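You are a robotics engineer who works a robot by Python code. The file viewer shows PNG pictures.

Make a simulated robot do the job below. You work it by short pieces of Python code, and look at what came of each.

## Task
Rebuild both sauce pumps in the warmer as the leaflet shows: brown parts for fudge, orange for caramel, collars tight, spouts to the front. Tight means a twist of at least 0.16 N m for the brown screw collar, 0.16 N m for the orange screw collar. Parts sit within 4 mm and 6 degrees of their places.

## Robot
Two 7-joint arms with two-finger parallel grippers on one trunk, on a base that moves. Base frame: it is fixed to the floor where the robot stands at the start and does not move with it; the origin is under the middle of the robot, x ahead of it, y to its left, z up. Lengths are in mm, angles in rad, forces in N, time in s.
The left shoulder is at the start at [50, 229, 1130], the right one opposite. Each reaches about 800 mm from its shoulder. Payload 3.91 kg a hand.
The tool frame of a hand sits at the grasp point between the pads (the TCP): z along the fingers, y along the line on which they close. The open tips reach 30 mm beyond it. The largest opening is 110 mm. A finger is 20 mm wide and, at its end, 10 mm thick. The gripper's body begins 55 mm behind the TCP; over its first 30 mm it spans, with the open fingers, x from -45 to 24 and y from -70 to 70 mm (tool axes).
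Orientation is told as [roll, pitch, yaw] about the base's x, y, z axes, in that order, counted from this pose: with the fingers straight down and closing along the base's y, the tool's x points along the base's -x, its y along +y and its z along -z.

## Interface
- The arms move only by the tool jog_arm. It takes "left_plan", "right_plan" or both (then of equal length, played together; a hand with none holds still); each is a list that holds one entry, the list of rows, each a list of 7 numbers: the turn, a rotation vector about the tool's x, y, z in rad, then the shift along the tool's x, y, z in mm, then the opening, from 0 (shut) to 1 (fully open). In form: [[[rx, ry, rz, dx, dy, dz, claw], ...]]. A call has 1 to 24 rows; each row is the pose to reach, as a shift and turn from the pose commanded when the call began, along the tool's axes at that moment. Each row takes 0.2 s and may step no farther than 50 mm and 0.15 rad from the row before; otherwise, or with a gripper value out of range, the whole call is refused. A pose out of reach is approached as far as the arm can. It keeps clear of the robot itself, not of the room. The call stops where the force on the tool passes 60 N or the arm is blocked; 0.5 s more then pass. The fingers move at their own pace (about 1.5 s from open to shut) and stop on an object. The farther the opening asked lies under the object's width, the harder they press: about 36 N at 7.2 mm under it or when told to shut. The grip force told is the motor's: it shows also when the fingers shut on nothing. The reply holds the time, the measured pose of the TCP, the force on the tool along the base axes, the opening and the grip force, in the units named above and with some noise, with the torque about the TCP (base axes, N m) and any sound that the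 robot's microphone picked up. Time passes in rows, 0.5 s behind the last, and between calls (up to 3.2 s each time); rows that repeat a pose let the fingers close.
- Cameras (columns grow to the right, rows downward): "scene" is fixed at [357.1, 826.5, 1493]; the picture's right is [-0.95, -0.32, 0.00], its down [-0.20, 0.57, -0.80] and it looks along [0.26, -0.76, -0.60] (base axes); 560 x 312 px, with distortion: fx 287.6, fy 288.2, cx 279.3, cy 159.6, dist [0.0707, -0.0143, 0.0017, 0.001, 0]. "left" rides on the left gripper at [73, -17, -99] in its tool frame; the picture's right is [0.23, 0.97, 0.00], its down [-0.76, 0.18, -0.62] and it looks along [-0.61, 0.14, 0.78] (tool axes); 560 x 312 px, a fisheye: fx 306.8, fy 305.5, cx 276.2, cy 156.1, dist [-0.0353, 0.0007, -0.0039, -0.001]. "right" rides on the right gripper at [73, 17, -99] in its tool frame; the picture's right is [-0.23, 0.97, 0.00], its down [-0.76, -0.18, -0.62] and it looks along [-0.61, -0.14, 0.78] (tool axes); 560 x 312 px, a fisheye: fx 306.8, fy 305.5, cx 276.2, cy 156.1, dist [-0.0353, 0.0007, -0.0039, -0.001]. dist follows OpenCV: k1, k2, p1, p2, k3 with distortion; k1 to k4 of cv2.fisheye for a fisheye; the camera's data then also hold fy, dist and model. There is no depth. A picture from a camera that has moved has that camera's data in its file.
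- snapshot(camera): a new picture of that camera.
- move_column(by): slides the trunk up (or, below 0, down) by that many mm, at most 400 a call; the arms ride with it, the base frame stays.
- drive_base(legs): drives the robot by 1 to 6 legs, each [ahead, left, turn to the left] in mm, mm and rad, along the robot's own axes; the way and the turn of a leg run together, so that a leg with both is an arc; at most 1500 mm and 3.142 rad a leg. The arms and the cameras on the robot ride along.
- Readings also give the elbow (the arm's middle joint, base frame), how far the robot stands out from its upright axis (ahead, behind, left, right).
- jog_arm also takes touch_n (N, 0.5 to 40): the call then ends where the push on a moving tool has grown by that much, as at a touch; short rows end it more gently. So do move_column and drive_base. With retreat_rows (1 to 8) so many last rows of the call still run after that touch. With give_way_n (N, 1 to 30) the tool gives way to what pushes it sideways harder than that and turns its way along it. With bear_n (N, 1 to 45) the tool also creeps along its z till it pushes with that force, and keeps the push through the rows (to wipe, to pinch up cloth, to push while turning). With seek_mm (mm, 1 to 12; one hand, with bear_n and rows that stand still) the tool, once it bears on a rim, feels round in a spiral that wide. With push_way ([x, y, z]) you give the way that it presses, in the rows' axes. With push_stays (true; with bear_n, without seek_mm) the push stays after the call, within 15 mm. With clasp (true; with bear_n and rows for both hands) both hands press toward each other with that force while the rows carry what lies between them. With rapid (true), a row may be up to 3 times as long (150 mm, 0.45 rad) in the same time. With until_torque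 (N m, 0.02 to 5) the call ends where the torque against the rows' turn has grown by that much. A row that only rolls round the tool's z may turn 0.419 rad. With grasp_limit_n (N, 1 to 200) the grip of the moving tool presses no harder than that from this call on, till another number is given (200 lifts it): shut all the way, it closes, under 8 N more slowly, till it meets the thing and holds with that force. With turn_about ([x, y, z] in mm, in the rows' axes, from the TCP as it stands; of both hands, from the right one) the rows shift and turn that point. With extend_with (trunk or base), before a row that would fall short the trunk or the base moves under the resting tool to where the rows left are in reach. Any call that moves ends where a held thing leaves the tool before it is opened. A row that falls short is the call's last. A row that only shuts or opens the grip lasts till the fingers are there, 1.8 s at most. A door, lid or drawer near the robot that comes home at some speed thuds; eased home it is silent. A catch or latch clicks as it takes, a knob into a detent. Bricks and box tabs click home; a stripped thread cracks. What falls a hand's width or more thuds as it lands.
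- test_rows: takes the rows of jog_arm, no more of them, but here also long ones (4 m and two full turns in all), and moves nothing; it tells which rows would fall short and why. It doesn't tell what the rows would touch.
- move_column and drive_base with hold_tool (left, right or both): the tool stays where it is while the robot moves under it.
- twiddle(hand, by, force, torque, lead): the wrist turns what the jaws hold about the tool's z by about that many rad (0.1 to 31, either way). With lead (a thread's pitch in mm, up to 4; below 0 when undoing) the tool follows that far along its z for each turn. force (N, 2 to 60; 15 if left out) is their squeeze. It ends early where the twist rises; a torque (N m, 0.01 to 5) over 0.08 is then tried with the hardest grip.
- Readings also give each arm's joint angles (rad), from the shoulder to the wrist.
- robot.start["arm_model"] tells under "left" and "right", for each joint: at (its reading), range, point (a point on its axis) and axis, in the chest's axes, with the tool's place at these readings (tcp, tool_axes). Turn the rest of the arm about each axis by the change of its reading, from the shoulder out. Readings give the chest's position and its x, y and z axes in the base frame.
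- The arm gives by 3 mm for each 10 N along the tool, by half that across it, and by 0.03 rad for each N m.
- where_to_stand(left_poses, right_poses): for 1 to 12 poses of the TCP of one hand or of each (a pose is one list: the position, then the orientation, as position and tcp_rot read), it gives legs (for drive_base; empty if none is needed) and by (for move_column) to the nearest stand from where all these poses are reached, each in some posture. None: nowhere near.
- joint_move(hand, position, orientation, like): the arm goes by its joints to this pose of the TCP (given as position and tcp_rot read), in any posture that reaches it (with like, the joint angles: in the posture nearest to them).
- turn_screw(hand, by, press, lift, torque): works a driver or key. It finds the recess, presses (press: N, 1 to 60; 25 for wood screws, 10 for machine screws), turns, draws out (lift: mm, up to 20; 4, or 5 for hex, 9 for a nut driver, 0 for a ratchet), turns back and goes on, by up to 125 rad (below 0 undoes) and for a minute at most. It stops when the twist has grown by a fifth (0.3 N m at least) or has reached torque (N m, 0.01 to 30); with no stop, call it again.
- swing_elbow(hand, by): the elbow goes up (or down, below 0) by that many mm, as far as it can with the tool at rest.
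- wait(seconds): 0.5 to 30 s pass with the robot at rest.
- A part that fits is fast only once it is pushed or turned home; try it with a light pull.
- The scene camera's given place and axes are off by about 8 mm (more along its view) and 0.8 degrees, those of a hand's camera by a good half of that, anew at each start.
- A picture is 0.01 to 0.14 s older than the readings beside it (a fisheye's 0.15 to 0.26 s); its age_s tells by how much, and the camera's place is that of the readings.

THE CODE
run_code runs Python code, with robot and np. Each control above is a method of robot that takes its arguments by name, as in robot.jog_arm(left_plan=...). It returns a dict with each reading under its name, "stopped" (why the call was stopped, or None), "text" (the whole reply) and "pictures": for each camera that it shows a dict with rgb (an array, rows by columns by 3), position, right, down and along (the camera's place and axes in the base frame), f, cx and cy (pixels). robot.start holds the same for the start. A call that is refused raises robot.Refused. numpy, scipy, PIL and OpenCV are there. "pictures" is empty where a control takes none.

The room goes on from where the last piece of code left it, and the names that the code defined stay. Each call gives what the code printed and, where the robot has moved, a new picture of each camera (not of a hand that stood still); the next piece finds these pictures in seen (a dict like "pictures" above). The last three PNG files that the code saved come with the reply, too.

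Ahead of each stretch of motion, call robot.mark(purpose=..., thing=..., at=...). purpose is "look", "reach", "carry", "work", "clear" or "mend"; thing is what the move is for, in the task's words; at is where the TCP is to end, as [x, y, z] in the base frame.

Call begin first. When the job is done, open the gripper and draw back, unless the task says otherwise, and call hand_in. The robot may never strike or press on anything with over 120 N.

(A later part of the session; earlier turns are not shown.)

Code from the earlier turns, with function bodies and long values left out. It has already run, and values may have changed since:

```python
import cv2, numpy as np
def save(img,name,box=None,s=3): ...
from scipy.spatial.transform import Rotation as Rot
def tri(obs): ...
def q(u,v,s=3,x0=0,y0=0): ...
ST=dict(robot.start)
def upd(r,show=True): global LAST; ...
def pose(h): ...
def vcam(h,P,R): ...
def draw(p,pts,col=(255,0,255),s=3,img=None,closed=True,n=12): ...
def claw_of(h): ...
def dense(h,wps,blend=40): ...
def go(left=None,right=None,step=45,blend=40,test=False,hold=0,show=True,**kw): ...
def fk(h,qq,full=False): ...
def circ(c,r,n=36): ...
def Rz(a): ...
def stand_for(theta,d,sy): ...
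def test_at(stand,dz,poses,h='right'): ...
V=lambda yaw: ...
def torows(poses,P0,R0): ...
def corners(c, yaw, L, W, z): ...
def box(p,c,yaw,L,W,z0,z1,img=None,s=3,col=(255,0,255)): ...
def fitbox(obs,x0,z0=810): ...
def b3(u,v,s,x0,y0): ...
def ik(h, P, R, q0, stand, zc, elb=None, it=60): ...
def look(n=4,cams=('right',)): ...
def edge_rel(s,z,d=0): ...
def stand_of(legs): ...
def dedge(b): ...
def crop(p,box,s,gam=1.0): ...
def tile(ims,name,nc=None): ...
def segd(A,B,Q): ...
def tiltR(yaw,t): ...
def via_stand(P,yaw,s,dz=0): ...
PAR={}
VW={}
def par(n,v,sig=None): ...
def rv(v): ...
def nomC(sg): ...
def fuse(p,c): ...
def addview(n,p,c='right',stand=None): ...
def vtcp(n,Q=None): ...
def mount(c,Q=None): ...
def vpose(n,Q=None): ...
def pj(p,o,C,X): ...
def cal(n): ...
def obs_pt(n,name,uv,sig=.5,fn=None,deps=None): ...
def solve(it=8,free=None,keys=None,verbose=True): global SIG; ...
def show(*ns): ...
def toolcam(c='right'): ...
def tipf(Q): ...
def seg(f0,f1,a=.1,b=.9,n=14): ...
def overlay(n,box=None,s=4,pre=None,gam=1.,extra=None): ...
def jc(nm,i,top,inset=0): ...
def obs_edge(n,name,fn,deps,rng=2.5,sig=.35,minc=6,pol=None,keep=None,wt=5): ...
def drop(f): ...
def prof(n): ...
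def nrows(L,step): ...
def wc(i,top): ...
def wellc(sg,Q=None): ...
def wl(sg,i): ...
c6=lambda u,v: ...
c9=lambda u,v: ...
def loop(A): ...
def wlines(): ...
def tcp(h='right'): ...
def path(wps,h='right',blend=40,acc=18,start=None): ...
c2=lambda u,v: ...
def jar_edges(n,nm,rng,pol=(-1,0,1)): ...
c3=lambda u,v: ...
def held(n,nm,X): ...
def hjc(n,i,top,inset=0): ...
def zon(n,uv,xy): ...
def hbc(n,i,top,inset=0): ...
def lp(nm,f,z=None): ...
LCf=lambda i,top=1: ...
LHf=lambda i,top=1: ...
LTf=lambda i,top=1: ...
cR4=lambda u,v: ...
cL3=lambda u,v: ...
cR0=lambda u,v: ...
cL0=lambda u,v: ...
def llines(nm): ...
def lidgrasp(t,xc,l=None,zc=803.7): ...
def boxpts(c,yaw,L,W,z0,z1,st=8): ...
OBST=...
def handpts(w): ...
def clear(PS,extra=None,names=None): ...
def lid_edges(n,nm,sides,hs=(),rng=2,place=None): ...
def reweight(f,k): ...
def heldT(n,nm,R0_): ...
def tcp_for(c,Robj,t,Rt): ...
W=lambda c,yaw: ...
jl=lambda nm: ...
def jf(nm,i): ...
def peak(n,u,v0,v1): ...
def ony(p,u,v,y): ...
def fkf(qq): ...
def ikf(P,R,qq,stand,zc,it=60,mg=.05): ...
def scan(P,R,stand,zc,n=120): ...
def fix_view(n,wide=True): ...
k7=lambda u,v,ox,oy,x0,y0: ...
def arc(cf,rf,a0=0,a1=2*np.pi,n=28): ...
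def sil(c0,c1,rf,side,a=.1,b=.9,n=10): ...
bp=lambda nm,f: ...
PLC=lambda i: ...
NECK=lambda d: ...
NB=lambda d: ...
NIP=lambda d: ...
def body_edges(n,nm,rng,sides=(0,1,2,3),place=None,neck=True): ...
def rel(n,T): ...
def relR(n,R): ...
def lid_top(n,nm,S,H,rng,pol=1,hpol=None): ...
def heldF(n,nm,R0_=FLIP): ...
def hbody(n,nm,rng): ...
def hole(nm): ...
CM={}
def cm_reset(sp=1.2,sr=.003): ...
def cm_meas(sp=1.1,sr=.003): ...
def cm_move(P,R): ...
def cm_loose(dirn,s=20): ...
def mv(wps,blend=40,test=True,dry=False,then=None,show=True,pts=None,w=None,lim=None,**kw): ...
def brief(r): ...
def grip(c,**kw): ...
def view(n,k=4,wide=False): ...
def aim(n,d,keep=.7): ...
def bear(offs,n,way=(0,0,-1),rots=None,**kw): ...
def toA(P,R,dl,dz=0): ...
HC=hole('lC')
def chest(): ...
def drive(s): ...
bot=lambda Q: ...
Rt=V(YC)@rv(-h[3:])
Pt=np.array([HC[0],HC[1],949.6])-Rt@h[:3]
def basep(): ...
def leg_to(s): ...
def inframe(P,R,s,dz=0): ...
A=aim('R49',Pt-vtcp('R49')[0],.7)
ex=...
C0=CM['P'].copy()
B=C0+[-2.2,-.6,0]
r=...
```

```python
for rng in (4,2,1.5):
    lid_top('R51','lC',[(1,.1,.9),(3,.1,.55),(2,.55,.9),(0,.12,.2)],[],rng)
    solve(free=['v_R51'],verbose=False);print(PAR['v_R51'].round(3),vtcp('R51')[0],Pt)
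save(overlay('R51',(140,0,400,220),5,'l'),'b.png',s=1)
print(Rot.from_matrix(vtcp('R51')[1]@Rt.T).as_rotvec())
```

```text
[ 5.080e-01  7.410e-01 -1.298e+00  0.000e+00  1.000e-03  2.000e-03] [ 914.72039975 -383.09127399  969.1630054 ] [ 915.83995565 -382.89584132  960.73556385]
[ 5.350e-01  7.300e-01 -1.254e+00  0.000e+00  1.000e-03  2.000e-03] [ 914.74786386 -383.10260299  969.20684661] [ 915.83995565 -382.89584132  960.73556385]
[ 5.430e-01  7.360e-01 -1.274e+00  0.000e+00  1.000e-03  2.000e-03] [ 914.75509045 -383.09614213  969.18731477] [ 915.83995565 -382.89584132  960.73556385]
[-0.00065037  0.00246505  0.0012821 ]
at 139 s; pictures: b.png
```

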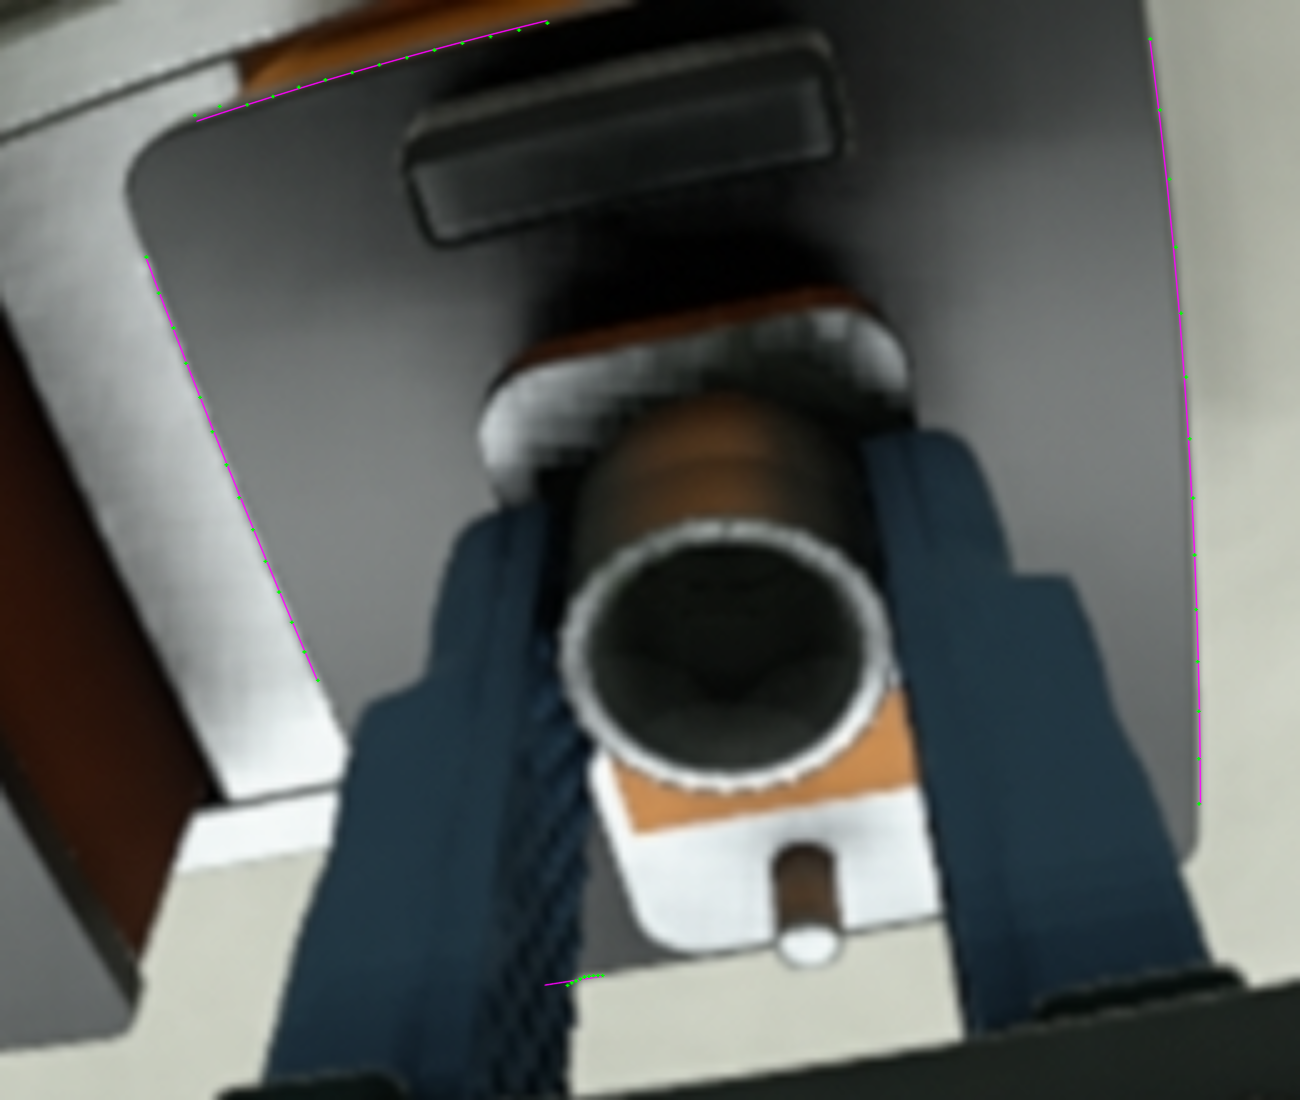

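```python
robot.mark(purpose='work',thing='caramel pump body',at=Pt.tolist())
r=bear([[0,0,0]]*2,8,seek_mm=3);print(r['text'].split('stops so far')[1])
view('R52',wide=True)
save(overlay('R52',(0,0,560,312),3,'x',extra=ex),'b.png',s=1)
```

```text
t=143.3 p=[916.1, -381.8, 962.7] rot=[0.005, 0.007, 3.02] F=[0.2, 0.1, 0.8] M=[0.01, -0.03, 0.02] w=28.2 g=36.4
   q=[-0.845, 1.457, 1.033, 0.82, -1.758, 1.646, -0.096] el=[627.4, -297.2, 1129.9] 
   STOP: stopped in row 2 (right hand): it sank and bears again, or is held from two sides; the commanded pose is now t 
   the right tool went since the first touch: [0.9, 1.1, -8.2]
   moved [ 1.   1.3 -7.9] mean F [0.15, -1.15, 4.89]
: 2
stopped in row 2 (right hand): it sank and bears again, or is held from two sides; the commanded pose is now the measured one
at 143 s; pictures: scene, right, b.png
```

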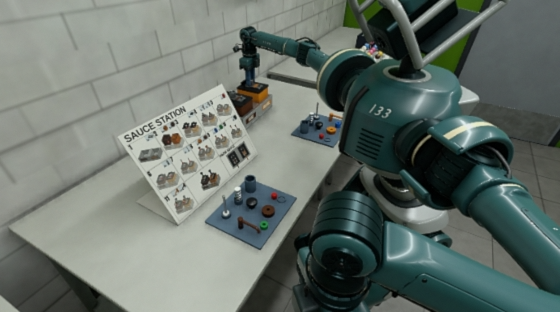

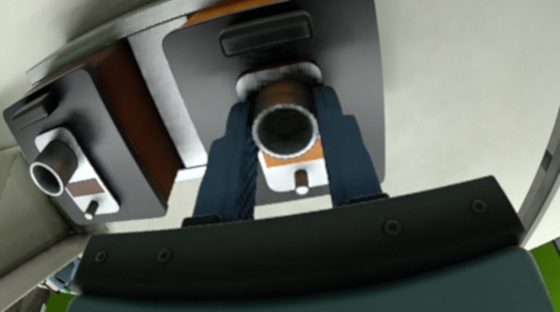

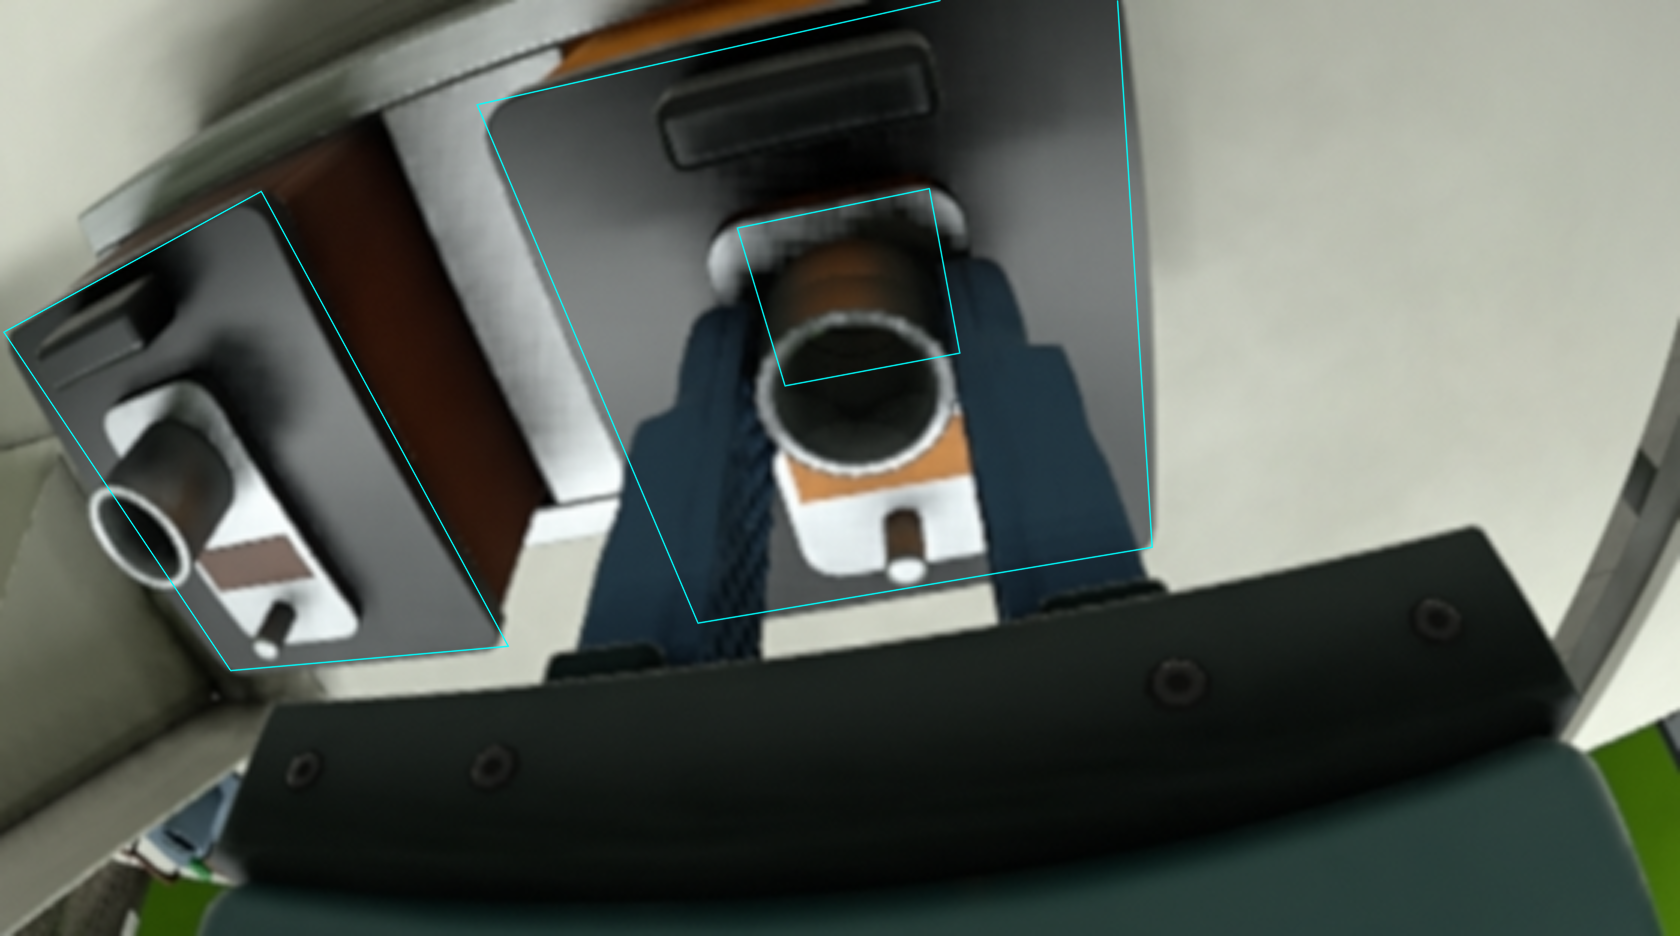

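```python
cm_reset()
def around(n,X,r=30,s=6,gam=1.):
    u=pj(VW[n]['p'],*vpose(n),np.array(X,float))[0];x0=int(np.clip(u[0]-r,0,560-2*r));y0=int(np.clip(u[1]-r,0,312-2*r))
    im=crop(VW[n]['p'],(x0,y0,x0+2*r,y0+2*r),s,gam);cv2.putText(im,'%s %d,%d'%(n,x0,y0),(4,16),0,.55,(255,255,0),1,cv2.LINE_AA);return im
def seenin(X,names=None,mg=8):
    out=[]
    for n in (names or VW):
        o,C=vpose(n);d=np.array(X,float)-o;u=pj(VW[n]['p'],o,C,np.array(X,float))[0]
        if mg<u[0]<560-mg and mg<u[1]<312-mg and np.linalg.norm(d)<520: out.append((n,int(np.linalg.norm(d)),u.round().astype(int).tolist()))
    return out
print(seenin([590,185,815]))
print(seenin([520,-218,815]))
tile([around(n,[590,185,815],20,9) for n in ['R4','R6','R42','R43','R44','R0']],'a.png',3)
tile([around(n,[520,-218,815],20,9) for n in ['R0','R14','R29','R30','R47','R28']],'b.png',3)
```

```text
[('R4', 442, [290, 65]), ('L0', 445, [306, 76]), ('R35', 319, [310, 124]), ('R36', 267, [312, 150]), ('R44', 512, [18, 203]), ('R45', 512, [18, 203]), ('R46', 514, [19, 201])]
[('R0', 493, [270, 94]), ('R14', 425, [440, 153]), ('R15', 346, [481, 194]), ('R29', 330, [217, 213]), ('R30', 264, [208, 266]), ('R31', 258, [201, 281]), ('R42', 481, [355, 221]), ('R43', 323, [289, 131]), ('R44', 266, [286, 153]), ('R45', 267, [286, 153]), ('R46', 269, [286, 150]), ('R47', 514, [182, 182])]
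at 143 s; pictures: a.png, b.png
```

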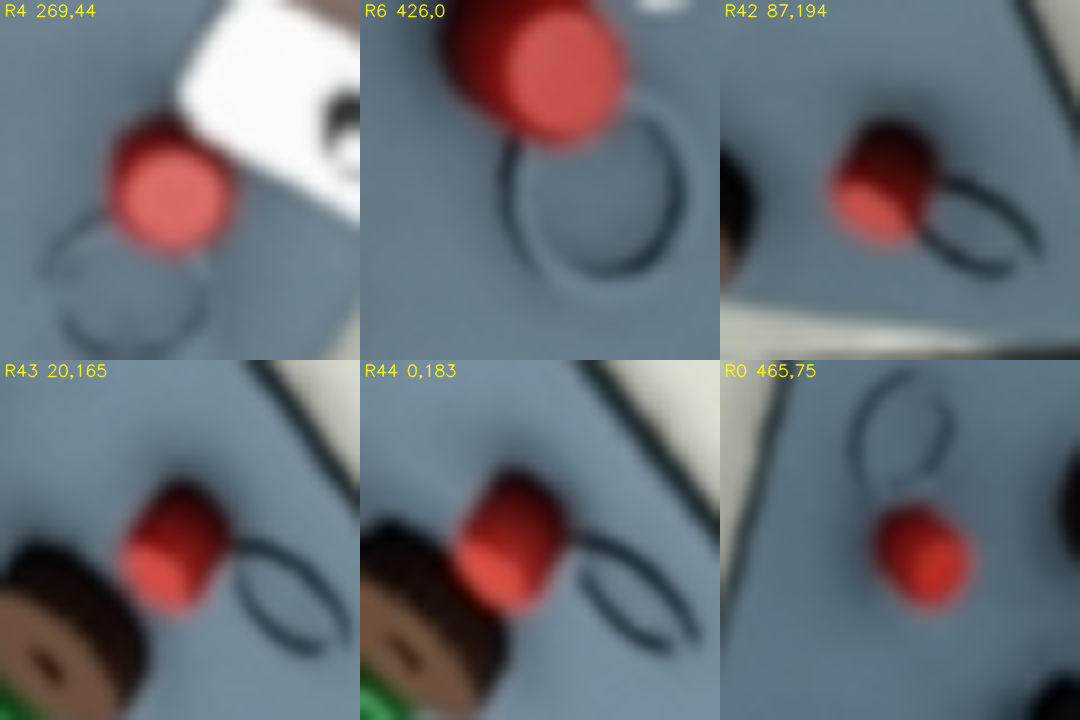

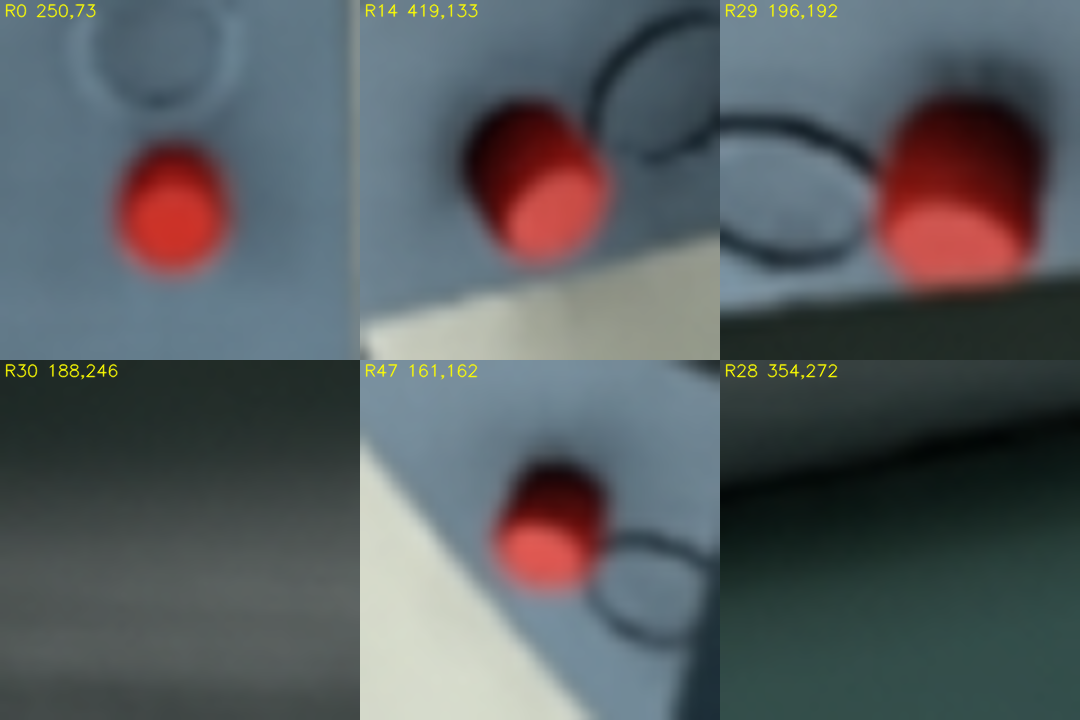

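```python
def ctop(nm): return lambda Q:Q[nm][:3].copy()
def cbot(nm): return lambda Q:Q[nm][:3]-[0,0,Q[nm][4]]
def crad(nm): return lambda Q:Q[nm][3]
def cyl(n,nm,rng,pol=None,parts='tbs',minc=4,keep=None,tag='',top=None,bot=None,rad=None,deps=None,full=False):
    t=top or ctop(nm);b=bot or cbot(nm);r=rad or crad(nm);D=deps or [nm];k=dict(pol=pol,minc=minc,keep=keep)
    if 't' in parts: obs_edge(n,nm+tag+'t',arc(t,r,1.5,2*np.pi-1.5,16),D,rng,wt=8,**k)
    if 'o' in parts: obs_edge(n,nm+tag+'t',arc(t,r),D,rng,wt=10,**k)
    if 'b' in parts: obs_edge(n,nm+tag+'b',arc(b,r,-1.2,1.2,12),D,rng,**k)
    if 's' in parts or 'l' in parts: obs_edge(n,nm+tag+'l',sil(b,t,r,1),D,rng,wt=4,**k)
    if 's' in parts or 'r' in parts: obs_edge(n,nm+tag+'r',sil(b,t,r,-1),D,rng,wt=4,**k)
T9=lambda u,v,x0,y0,s=9:q(u%360,v%360,s,x0,y0)
print(tri([(cal('R4'),*T9(176,197,269,44)),(cal('R6'),*T9(563,77,426,0)),(cal('R42'),*T9(870,208,87,194)),(cal('R43'),*T9(157,580,20,165)),(cal('R0'),*T9(937,568,465,75))]))
print(tri([(cal('R0'),*T9(171,222,250,73)),(cal('R14'),*T9(555,212,419,133)),(cal('R29'),*T9(955,250,196,192)),(cal('R47'),*T9(542,558,161,162))]))
```

```text
(array([591.1, 188.4, 822.8]), [0.5, 1.0, 1.9, 0.7, 0.9])
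(array([ 522.9, -221.8,  822.4]), [1.2, 0.7, 1.5, 0.2])
at 143 s; pictures: none, as the robot has not moved
```

```python
par('rF',[591.1,188.4,822.6,9.5,20],[5,5,1.5,2,1.5]);par('rC',[522.9,-221.8,822.6,9.5,20],[5,5,1.5,2,1.5])
RP=(-1,.7,.8)
for rng in (2.5,1.5):
    for n in ['R4','R42','R43','R0']: cyl(n,'rF',rng,RP)
    for n in ['R0','R14','R47']: cyl(n,'rC',rng,RP)
    cyl('R29','rC',rng,RP,'bs')
    solve(free=['rF','rC'],verbose=False);print(PAR['rF'].round(2),PAR['rC'].round(2))
def ov(n,pre,X,r=20,s=9,gam=1.,extra=None):
    u=pj(VW[n]['p'],*vpose(n),np.array(X,float))[0];x0=int(np.clip(u[0]-r,0,560-2*r));y0=int(np.clip(u[1]-r,0,312-2*r))
    im=overlay(n,(x0,y0,x0+2*r,y0+2*r),s,pre,gam,extra);cv2.putText(im,'%s %d,%d'%(n,x0,y0),(4,16),0,.55,(255,255,0),1,cv2.LINE_AA);return im
tile([ov(n,'rF',PAR['rF'][:3]) for n in ['R4','R42','R43','R0']]+[ov(n,'rC',PAR['rC'][:3]) for n in ['R0','R14','R47','R29']],'a.png',4)
print(OBST.keys(),{k:(v.min(0).round(),v.max(0).round()) for k,v in OBST.items()})
```

```text
[591.31 188.49 822.61   9.12  15.15] [ 523.46 -221.9   822.46    9.16   15.96]
[591.36 188.48 822.52   9.27  14.89] [ 523.38 -221.84  822.33    9.27   14.91]
dict_keys(['leaf', 'jarF', 'jarC', 'warmer', 'bodyR', 'lidF', 'lidC', 'pumpF']) {'leaf': (array([737., -55., 803.]), array([ 975.,  387., 1063.])), 'jarF': (array([ 858., -289.,  860.]), array([ 991., -173.,  913.])), 'jarC': (array([ 839., -437.,  860.]), array([ 973., -321.,  913.])), 'warmer': (array([ 825., -452.,  802.]), array([1005., -158.,  867.])), 'bodyR': (array([ 552., -268.,  800.]), array([ 638., -212.,  925.])), 'lidF': (array([ 857., -290.,  913.]), array([ 993., -171.,  940.])), 'lidC': (array([ 838., -438.,  913.]), array([ 974., -320.,  940.])), 'pumpF': (array([ 922., -246.,  920.]),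 array([ 952., -216.,  950.]))}
at 143 s; pictures: a.png
```

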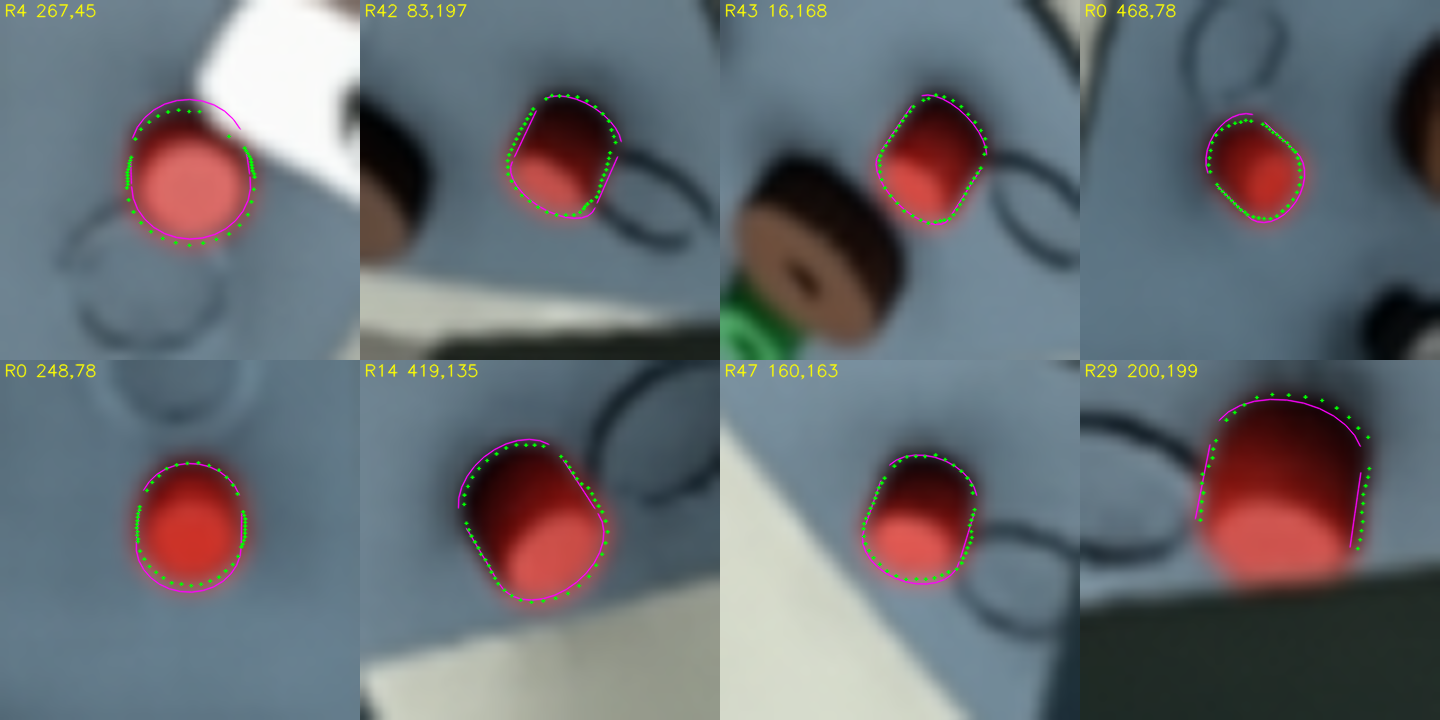

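```python
def big(n,box,s):
    im=crop(VW[n]['p'],box,s,1.);cv2.putText(im,'%s %d,%d'%(n,*box[:2]),(4,16),0,.55,(255,255,0),1,cv2.LINE_AA);return im
tile([big('R35',(100,30,280,190),5),big('R36',(60,40,240,200),5),big('R42',(0,140,180,300),5),big('L3',(130,40,310,200),5)],'a.png',2)
tile([big('R43',(310,0,490,160),5),big('R46',(335,0,515,175),5)[:800],big('R15',(375,20,555,180),5),big('R0',(140,50,320,210),5)],'b.png',2)
```

```text
at 143 s; pictures: a.png, b.png
```

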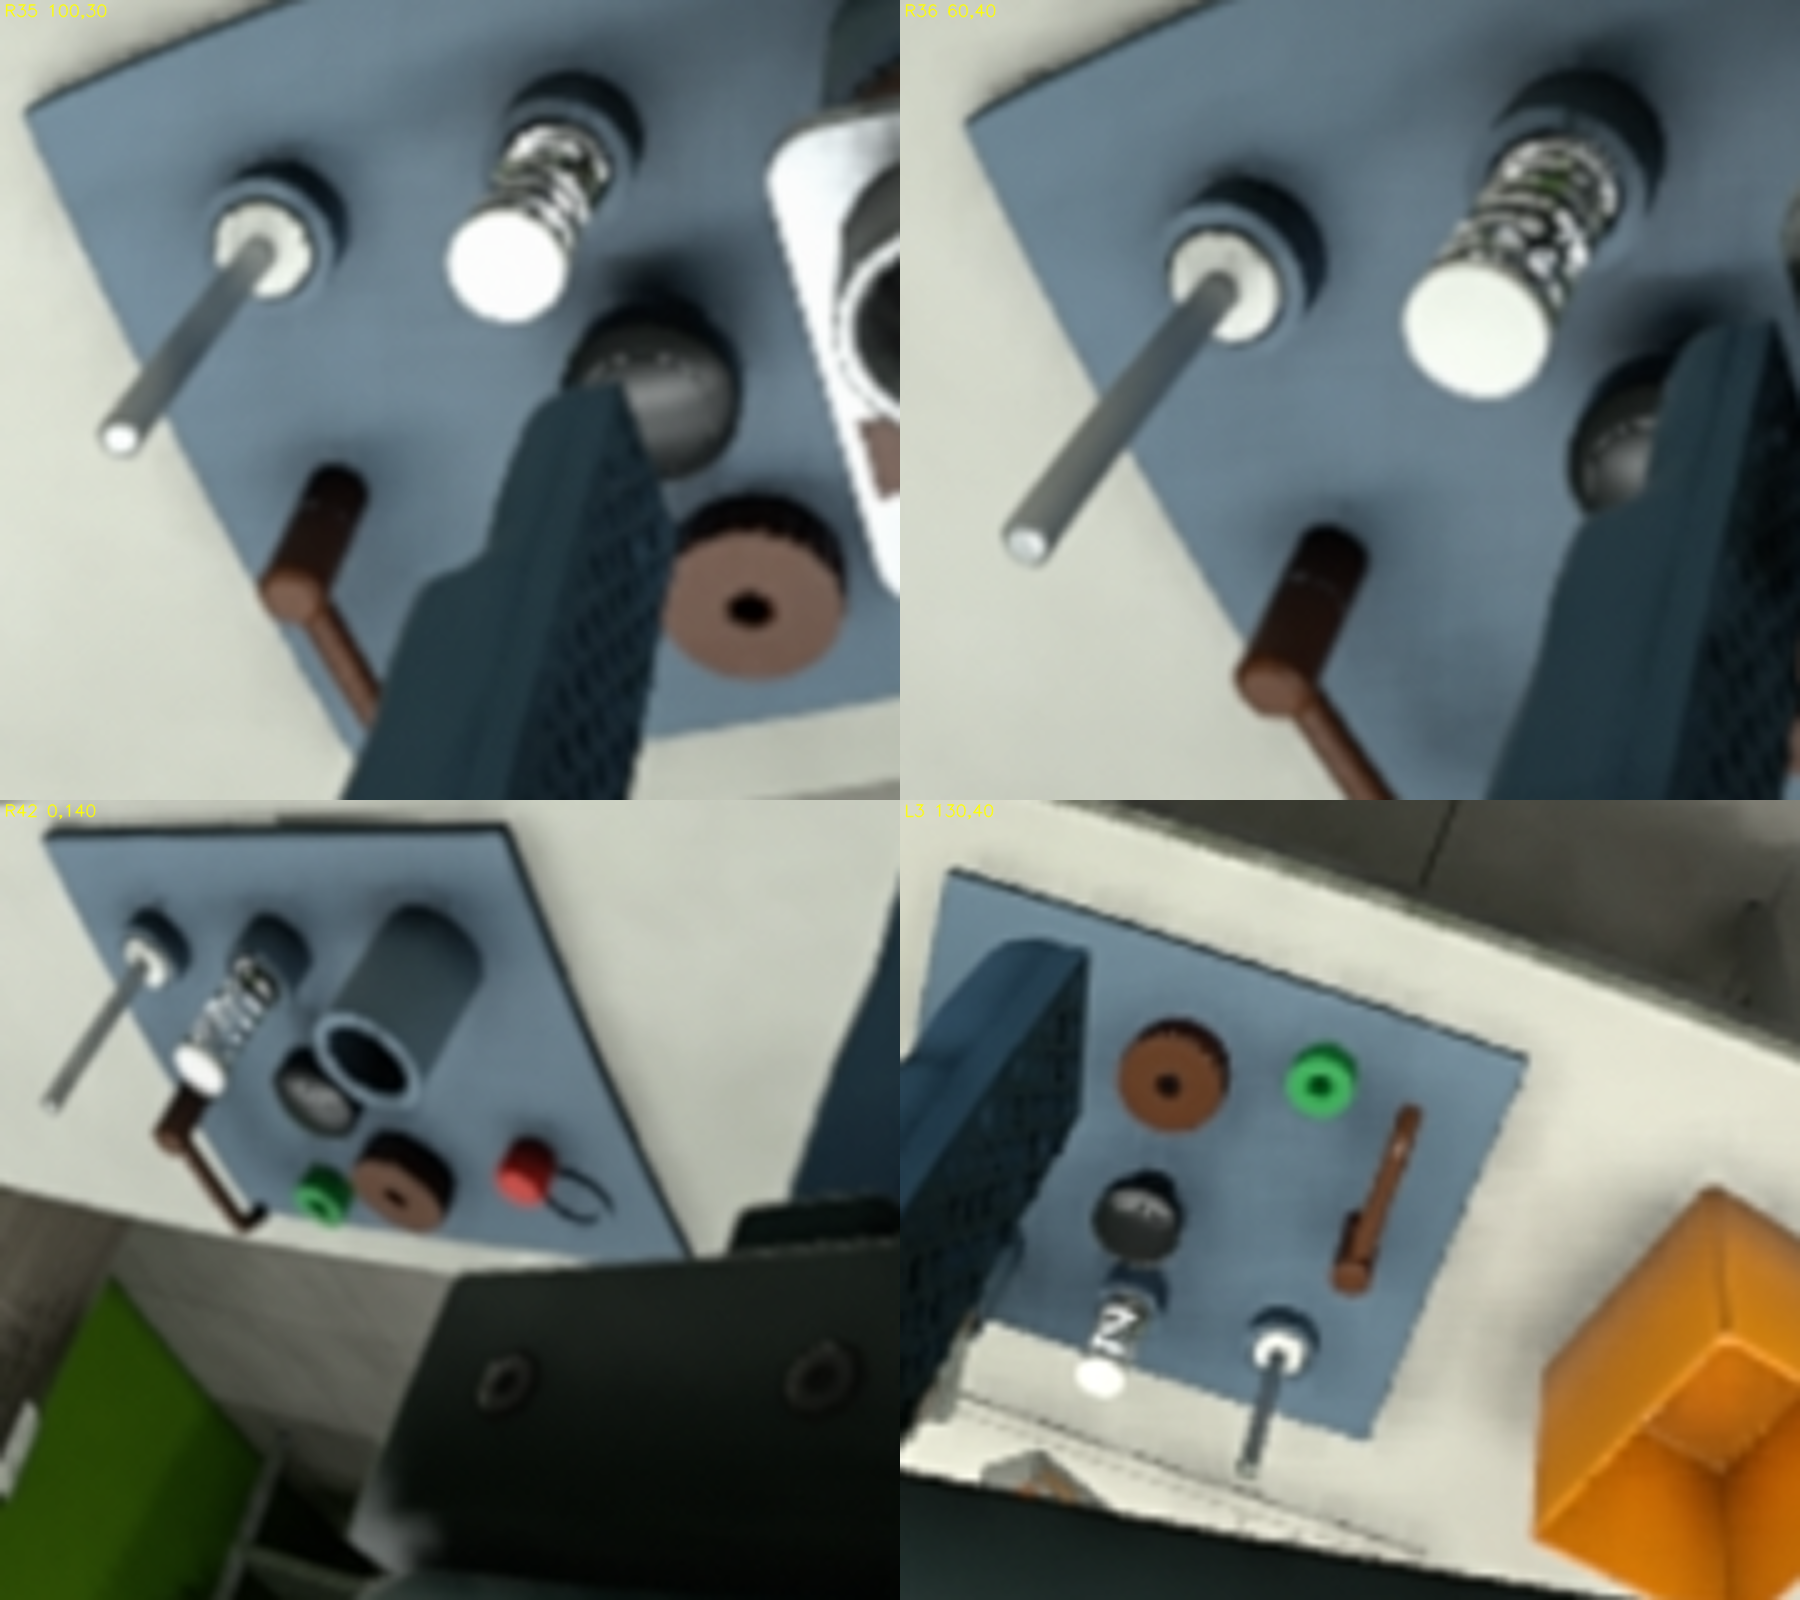

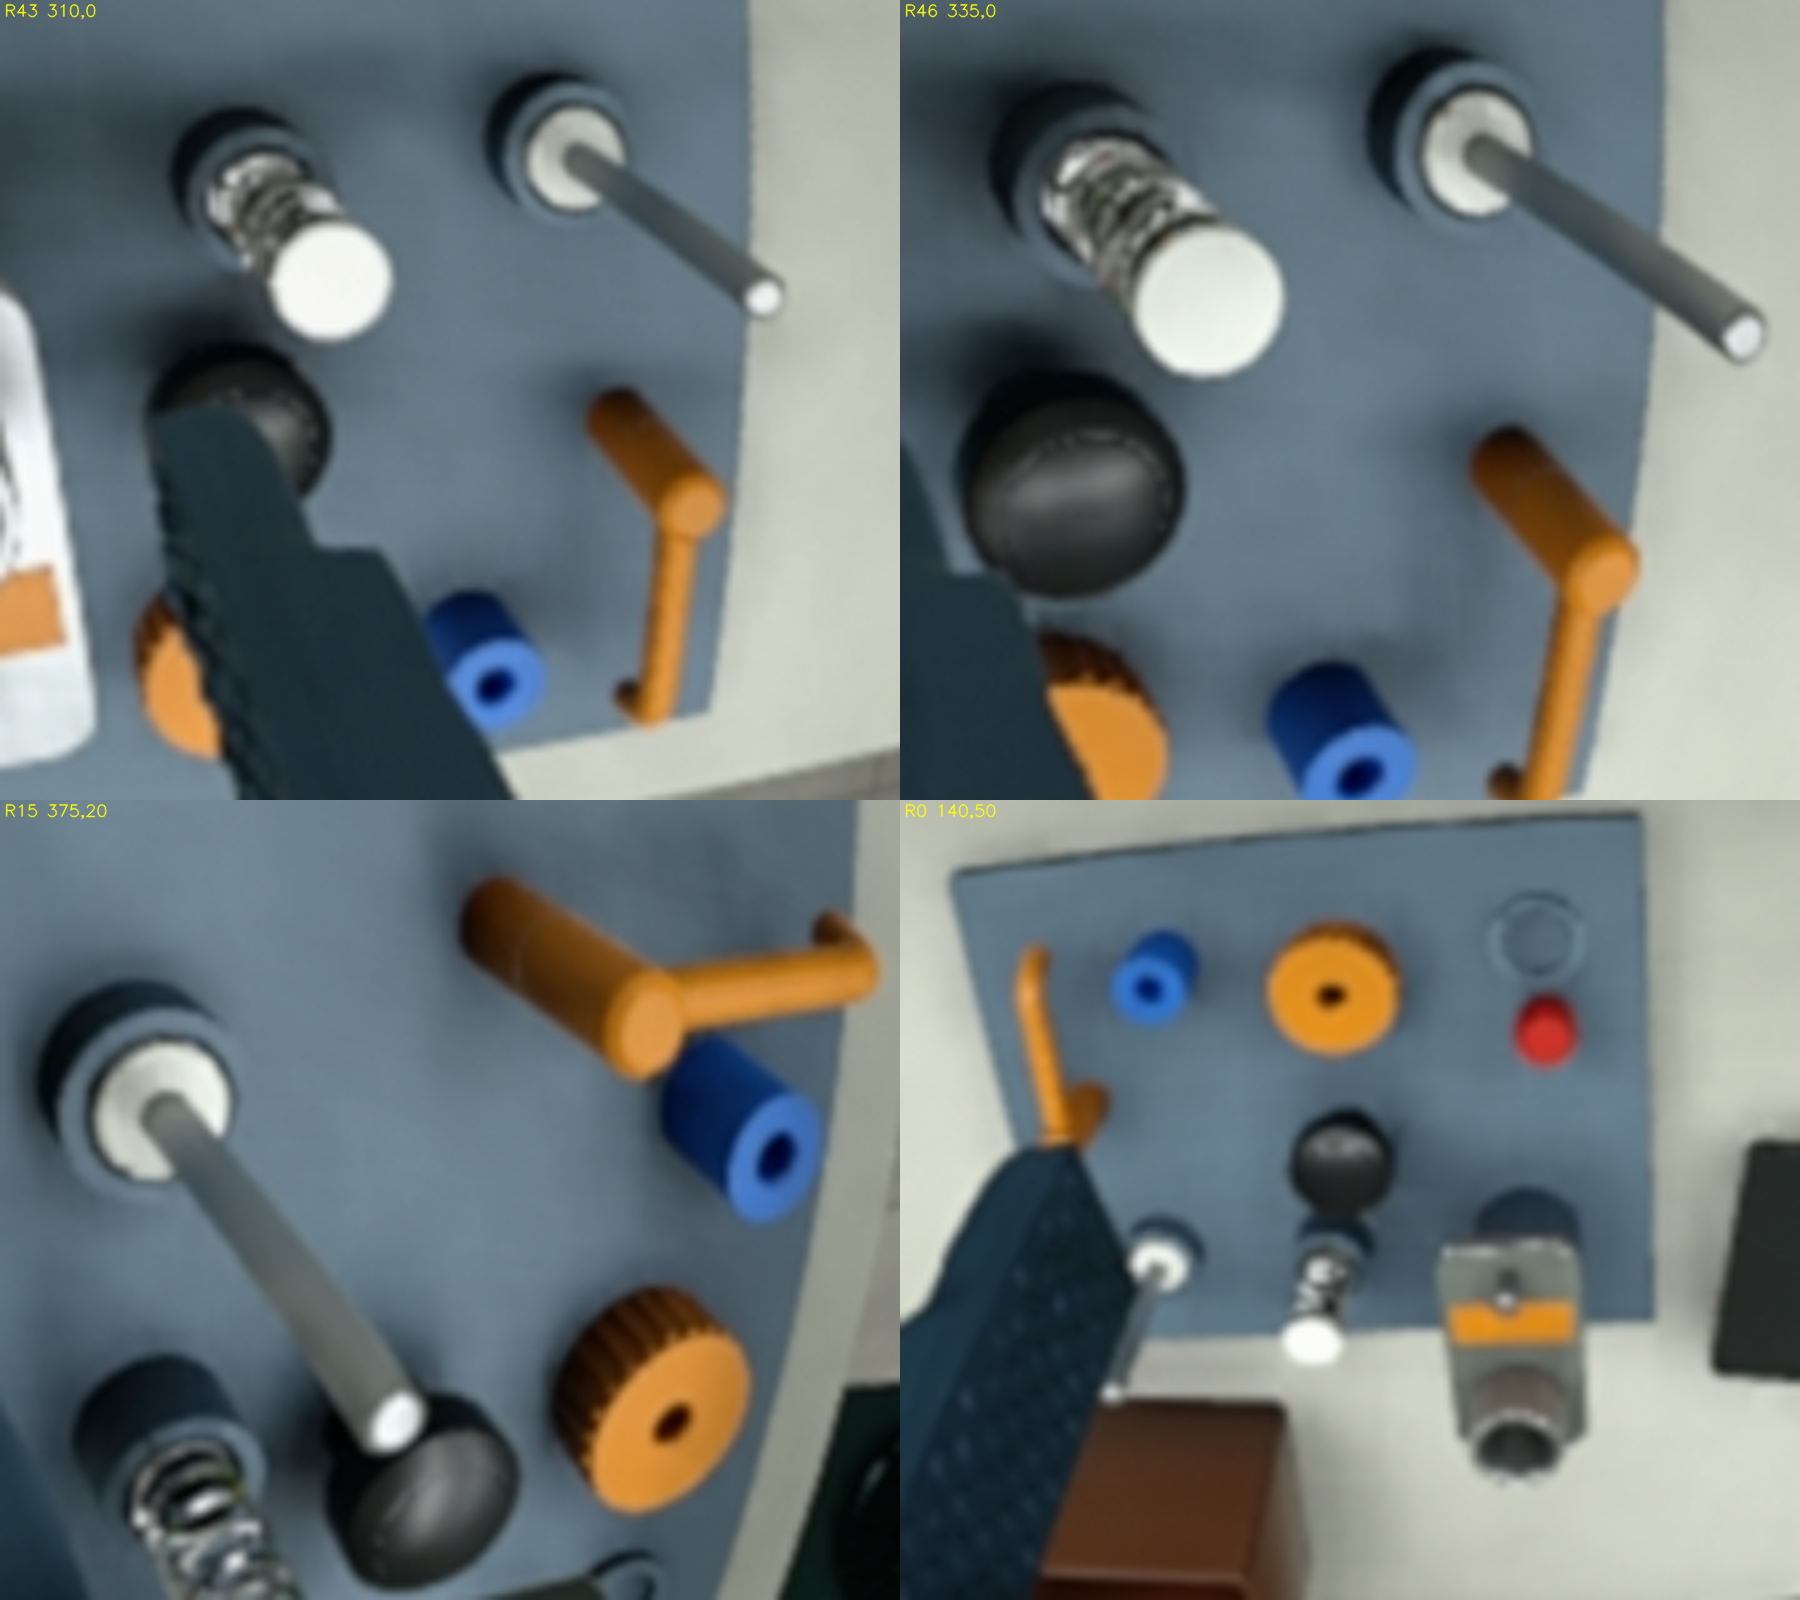

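```python
BX={'R35':(100,30),'R36':(60,40),'R42':(0,140),'L3':(130,40),'R43':(310,0),'R46':(335,0),'R15':(375,20),'R0':(140,50)}
def TT(**kw): return tri([(cal(n),*q(u%900,v%800,5,*BX[n])) for n,(u,v) in kw.items()])
PTS={}
PTS['capF']=TT(R35=(508,266),R36=(1477,332),R42=(200,1068),L3=(1100,1378))
PTS['rodF']=TT(R35=(120,438),R36=(1027,545),R42=(50,1105),L3=(1247,1468))
PTS['pisF']=TT(R35=(262,248),R36=(1225,286),R42=(143,962),L3=(1278,1350))
PTS['spoutF']=TT(R35=(291,595),R36=(1273,686),R42=(170,1138),L3=(1350,1278))
PTS['colF']=TT(R35=(749,609),R42=(396,1198),L3=(1168,1085))
PTS['ringF']=TT(R42=(318,1207),L3=(1320,1085))
PTS['knobF']=TT(R42=(312,1100),L3=(1137,1228))
PTS['capC']=TT(R43=(332,281),R46=(1208,301),R0=(1312,1341))
PTS['rodC']=TT(R43=(765,298),R46=(1743,338),R15=(396,1420),R0=(1112,1392))
PTS['pisC']=TT(R43=(575,159),R46=(1477,153),R15=(163,1110),R0=(1158,1266))
PTS['spoutC']=TT(R43=(694,510),R46=(1604,578),R15=(650,1030))
PTS['colC']=TT(R15=(672,1422),R0=(1331,995))
PTS['ringC']=TT(R43=(494,686),R46=(1360,777),R15=(775,1156),R0=(1149,989))
PTS['knobC']=TT(R46=(1080,510),R15=(440,1503),R0=(1342,1175))
for k,v in PTS.items(): print(k,v)
```

```text
capF (array([693.6, 244.3, 863.8]), [0.7, 0.7, 1.0, 0.5])
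rodF (array([704.6, 309.1, 887.6]), [0.5, 0.5, 1.4, 0.6])
pisF (array([705.1, 308.9, 816.4]), [0.2, 0.7, 2.4, 1.5])
spoutF (array([642.8, 335.2, 841.4]), [0.9, 0.5, 1.2, 0.3])
colF (array([586.6, 256.6, 821. ]), [0.3, 1.3, 1.0])
ringF (array([578.6, 312.9, 817.2]), [1.6, 1.6])
knobF (array([646.1, 249.7, 829.4]), [0.6, 0.6])
capC (array([ 592. , -317.4,  864.6]), [0.9, 0.3, 0.7])
rodC (array([ 580.6, -380.7,  889.7]), [1.4, 0.2, 1.3, 1.3])
pisC (array([ 581. , -380.9,  818.1]), [1.1, 0.2, 1.2, 0.8])
spoutC (array([ 514.2, -383.7,  845.7]), [0.9, 0.5, 0.6])
colC (array([ 491.7, -283.2,  821.1]), [0.5, 0.5])
ringC (array([ 471.9, -338.8,  826.9]), [0.9, 0.3, 0.8, 0.6])
knobC (array([ 550.4, -298.1,  831.3]), [1.2, 1.1, 1.3])
at 143 s; pictures: none, as the robot has not moved
```

```python
def cylpts(c,r,z0,z1):
    a=np.linspace(0,2*np.pi,12,endpoint=False);return np.array([[c[0]+rr*np.cos(t),c[1]+rr*np.sin(t),z] for z in np.linspace(z0,z1,max(2,int((z1-z0)/6))) for t in a for rr in (r,r/2)])
PP={k:v[0] for k,v in PTS.items()}
OBST.pop('bodyR')
OBST['tubeF']=cylpts([680.3,175],19,802,858);OBST['tubeC']=cylpts([603.5,-248.7],19,802,858)
for s in 'FC':
    OBST['spring'+s]=cylpts(PP['cap'+s],11,802,865);OBST['plunger'+s]=cylpts(PP['rod'+s],4,802,890);OBST['collar'+s]=cylpts(PP['col'+s],21,802,821)
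    OBST['ring'+s]=cylpts(PP['ring'+s],11,802,827);OBST['knob'+s]=cylpts(PP['knob'+s],17,802,832)
    OBST['spout'+s]=np.r_[cylpts(PP['spout'+s],7,802,846),boxpts(PP['spout'+s][:2]+[-30,5 if s=='F' else 5],-.15,60,10,825,842,6)]
OBST['pumpC']=cylpts(HC,15,920,950)
P0=CM['P'].copy();HR=np.r_[PAR['rF'][:2],880]
wps=[(P0+[0,0,4],None,.42,3),(P0+[0,0,42],V(3.02),.42,20),([790,-290,1010],None,.36,47),([670,-90,960],None,.34,47),(HR+[0,-20,15],None,.34,47),(HR,V(3.2),.34,25)]
mv(wps,dry=True);PS,_=path(wps,start=(CM['P'],CM['R']));clear(PS)
```

```text
23 rows (each 1): right hand would fall short: row 13, 14, 15, 16, 17, 18, 19, 20, 21, 22, 23 (row 13: joint 4 at its end (1 is at the shoulder); short by 13.0 mm and 0.0 rad; another posture of the arm reaches the last pose; with extend_with the robot looks for a place from which the rows are in reach)
23 {'leaf': (98, 12), 'jarF': (69, 5), 'jarC': (22, 0), 'warmer': (69, 0), 'lidF': (61, 5), 'lidC': (14, 0), 'pumpF': (87, 4), 'tubeF': (50, 17), 'tubeC': (128, 10), 'springF': (87, 22), 'plungerF': (108, 22), 'collarF': (33, 22), 'ringF': (86, 22), 'knobF': (42, 22), 'spoutF': (113, 22), 'springC': (172, 9), 'plungerC': (210, 8), 'collarC': (236, 11), 'ringC': (286, 10), 'knobC': (203, 10), 'spoutC': (276, 9), 'pumpC': (2, 0)}
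at 143 s; pictures: scene
```

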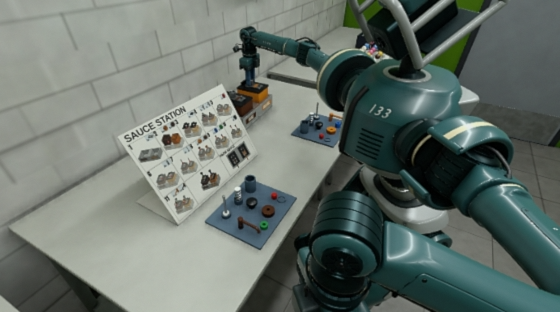

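```python
wps=[(P0+[0,0,4],None,.42,3),(P0+[0,0,42],V(3.02),.42,20),([810,-270,1005],None,.36,47),([735,-100,970],None,.34,47),([705,40,935],None,.34,47),(HR+[20,-20,12],None,.34,47),(HR,V(3.2),.34,25)]
r=mv(wps,dry=True);PS,_=path(wps,start=(CM['P'],CM['R']));clear(PS)
qq=np.array(ST['right_joint angles']);st=basep()
for p in PS:
    qq,e,pts=ikf(p[0],p[1],qq,st,ST['chest position'][2]);print(p[0].round(),qq.round(2),round(e,1),pts[3].round())
```

```text
23 rows (each 1): right hand would fall short: row 21, 22, 23 (row 21: joint 1, 2 at its end (1 is at the shoulder); short by 9.0 mm and 0.052 rad; another posture of the arm reaches the last pose; with extend_with the robot looks for a place from which the rows are in reach)
23 {'leaf': (45, 12), 'jarF': (63, 5), 'jarC': (22, 0), 'warmer': (68, 0), 'lidF': (55, 5), 'lidC': (14, 0), 'pumpF': (71, 5), 'tubeF': (25, 17), 'tubeC': (166, 10), 'springF': (73, 18), 'plungerF': (104, 19), 'collarF': (33, 22), 'ringF': (86, 22), 'knobF': (42, 20), 'spoutF': (113, 22), 'springC': (207, 8), 'plungerC': (237, 8), 'collarC': (281, 10), 'ringC': (324, 10), 'knobC': (241, 9), 'spoutC': (307, 9), 'pumpC': (2, 0)}
[ 915. -383.  966.] [-0.84  1.46  1.04  0.82 -1.76  1.65 -0.1 ] 0.0 [ 626. -297. 1133.]
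[ 915. -383.  973.] [-0.84  1.47  1.06  0.81 -1.78  1.67 -0.1 ] 0.1 [ 627. -296. 1134.]
[ 915. -382.  991.] [-0.82  1.48  1.11  0.8  -1.82  1.73 -0.11] 0.0 [ 630. -295. 1138.]
[ 909. -376. 1003.] [-0.8   1.45  1.16  0.87 -1.87  1.79 -0.08] 0.0 [ 625. -298. 1133.]
[ 887. -353. 1005.] [-0.77  1.34  1.23  1.11 -1.93  1.89  0.03] 0.0 [ 603. -309. 1109.]
[ 857. -320. 1005.] [-0.82  1.23  1.3   1.38 -1.91  1.96  0.19] 0.0 [ 576. -319. 1088.]
[ 826. -286. 1005.] [-1.01  1.15  1.42  1.61 -1.79  1.94  0.35] 0.1 [ 547. -331. 1091.]
[ 801. -249. 1000.] [-1.    1.1   1.4   1.8  -1.75  1.95  0.5 ] 0.0 [ 534. -334. 1082.]
[ 783. -209.  992.] [-0.99  1.08  1.35  1.95 -1.71  1.94  0.65] 0.0 [ 530. -334. 1077.]
[ 765. -168.  984.] [-0.99  1.09  1.29  2.09 -1.68  1.91  0.81] 0.0 [ 533. -333. 1077.]
[ 747. -127.  975.] [-0.98  1.13  1.22  2.21 -1.66  1.86  0.98] 0.0 [ 543. -331. 1081.]
[732. -85. 966.] [-0.98  1.21  1.13  2.29 -1.64  1.79  1.15] 0.0 [ 564. -325. 1092.]
[722. -42. 955.] [-0.99  1.35  1.03  2.34 -1.64  1.68  1.33] 0.0 [ 597. -313. 1113.]
[713.   2. 945.] [-1.    1.53  0.94  2.36 -1.63  1.55  1.5 ] 0.1 [ 638. -289. 1142.]
[699.  43. 933.] [-1.04  1.73  0.89  2.37 -1.62  1.41  1.68] 0.1 [ 676. -253. 1172.]
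[676.  80. 922.] [-1.1   1.92  0.88  2.39 -1.63  1.29  1.87] 0.1 [ 708. -207. 1195.]
[650. 115. 910.] [-1.1   2.15  0.83  2.39 -1.64  1.16  2.07] 0.0 [ 732. -147. 1221.]
[625. 149. 898.] [-1.1   2.38  0.79  2.36 -1.64  1.03  2.24] 0.1 [ 742.  -80. 1245.]
[611. 168. 891.] [-1.1   2.52  0.78  2.34 -1.63  0.96  2.31] 0.2 [ 740.  -41. 1256.]
[602. 178. 886.] [-1.1   2.52  0.79  2.34 -1.63  0.94  2.25] 12.9 [ 740.  -40. 1256.]
[594. 185. 882.] [-1.1   2.52  0.79  2.35 -1.64  0.93  2.2 ] 22.2 [ 740.  -40. 1256.]
[592. 188. 880.] [-1.1   2.52  0.79  2.35 -1.64  0.92  2.18] 25.6 [ 740.  -40. 1256.]
[591. 188. 880.] [-1.1   2.52  0.79  2.35 -1.64  0.92  2.17] 26.3 [ 740.  -40. 1256.]
at 143 s; pictures: scene
```

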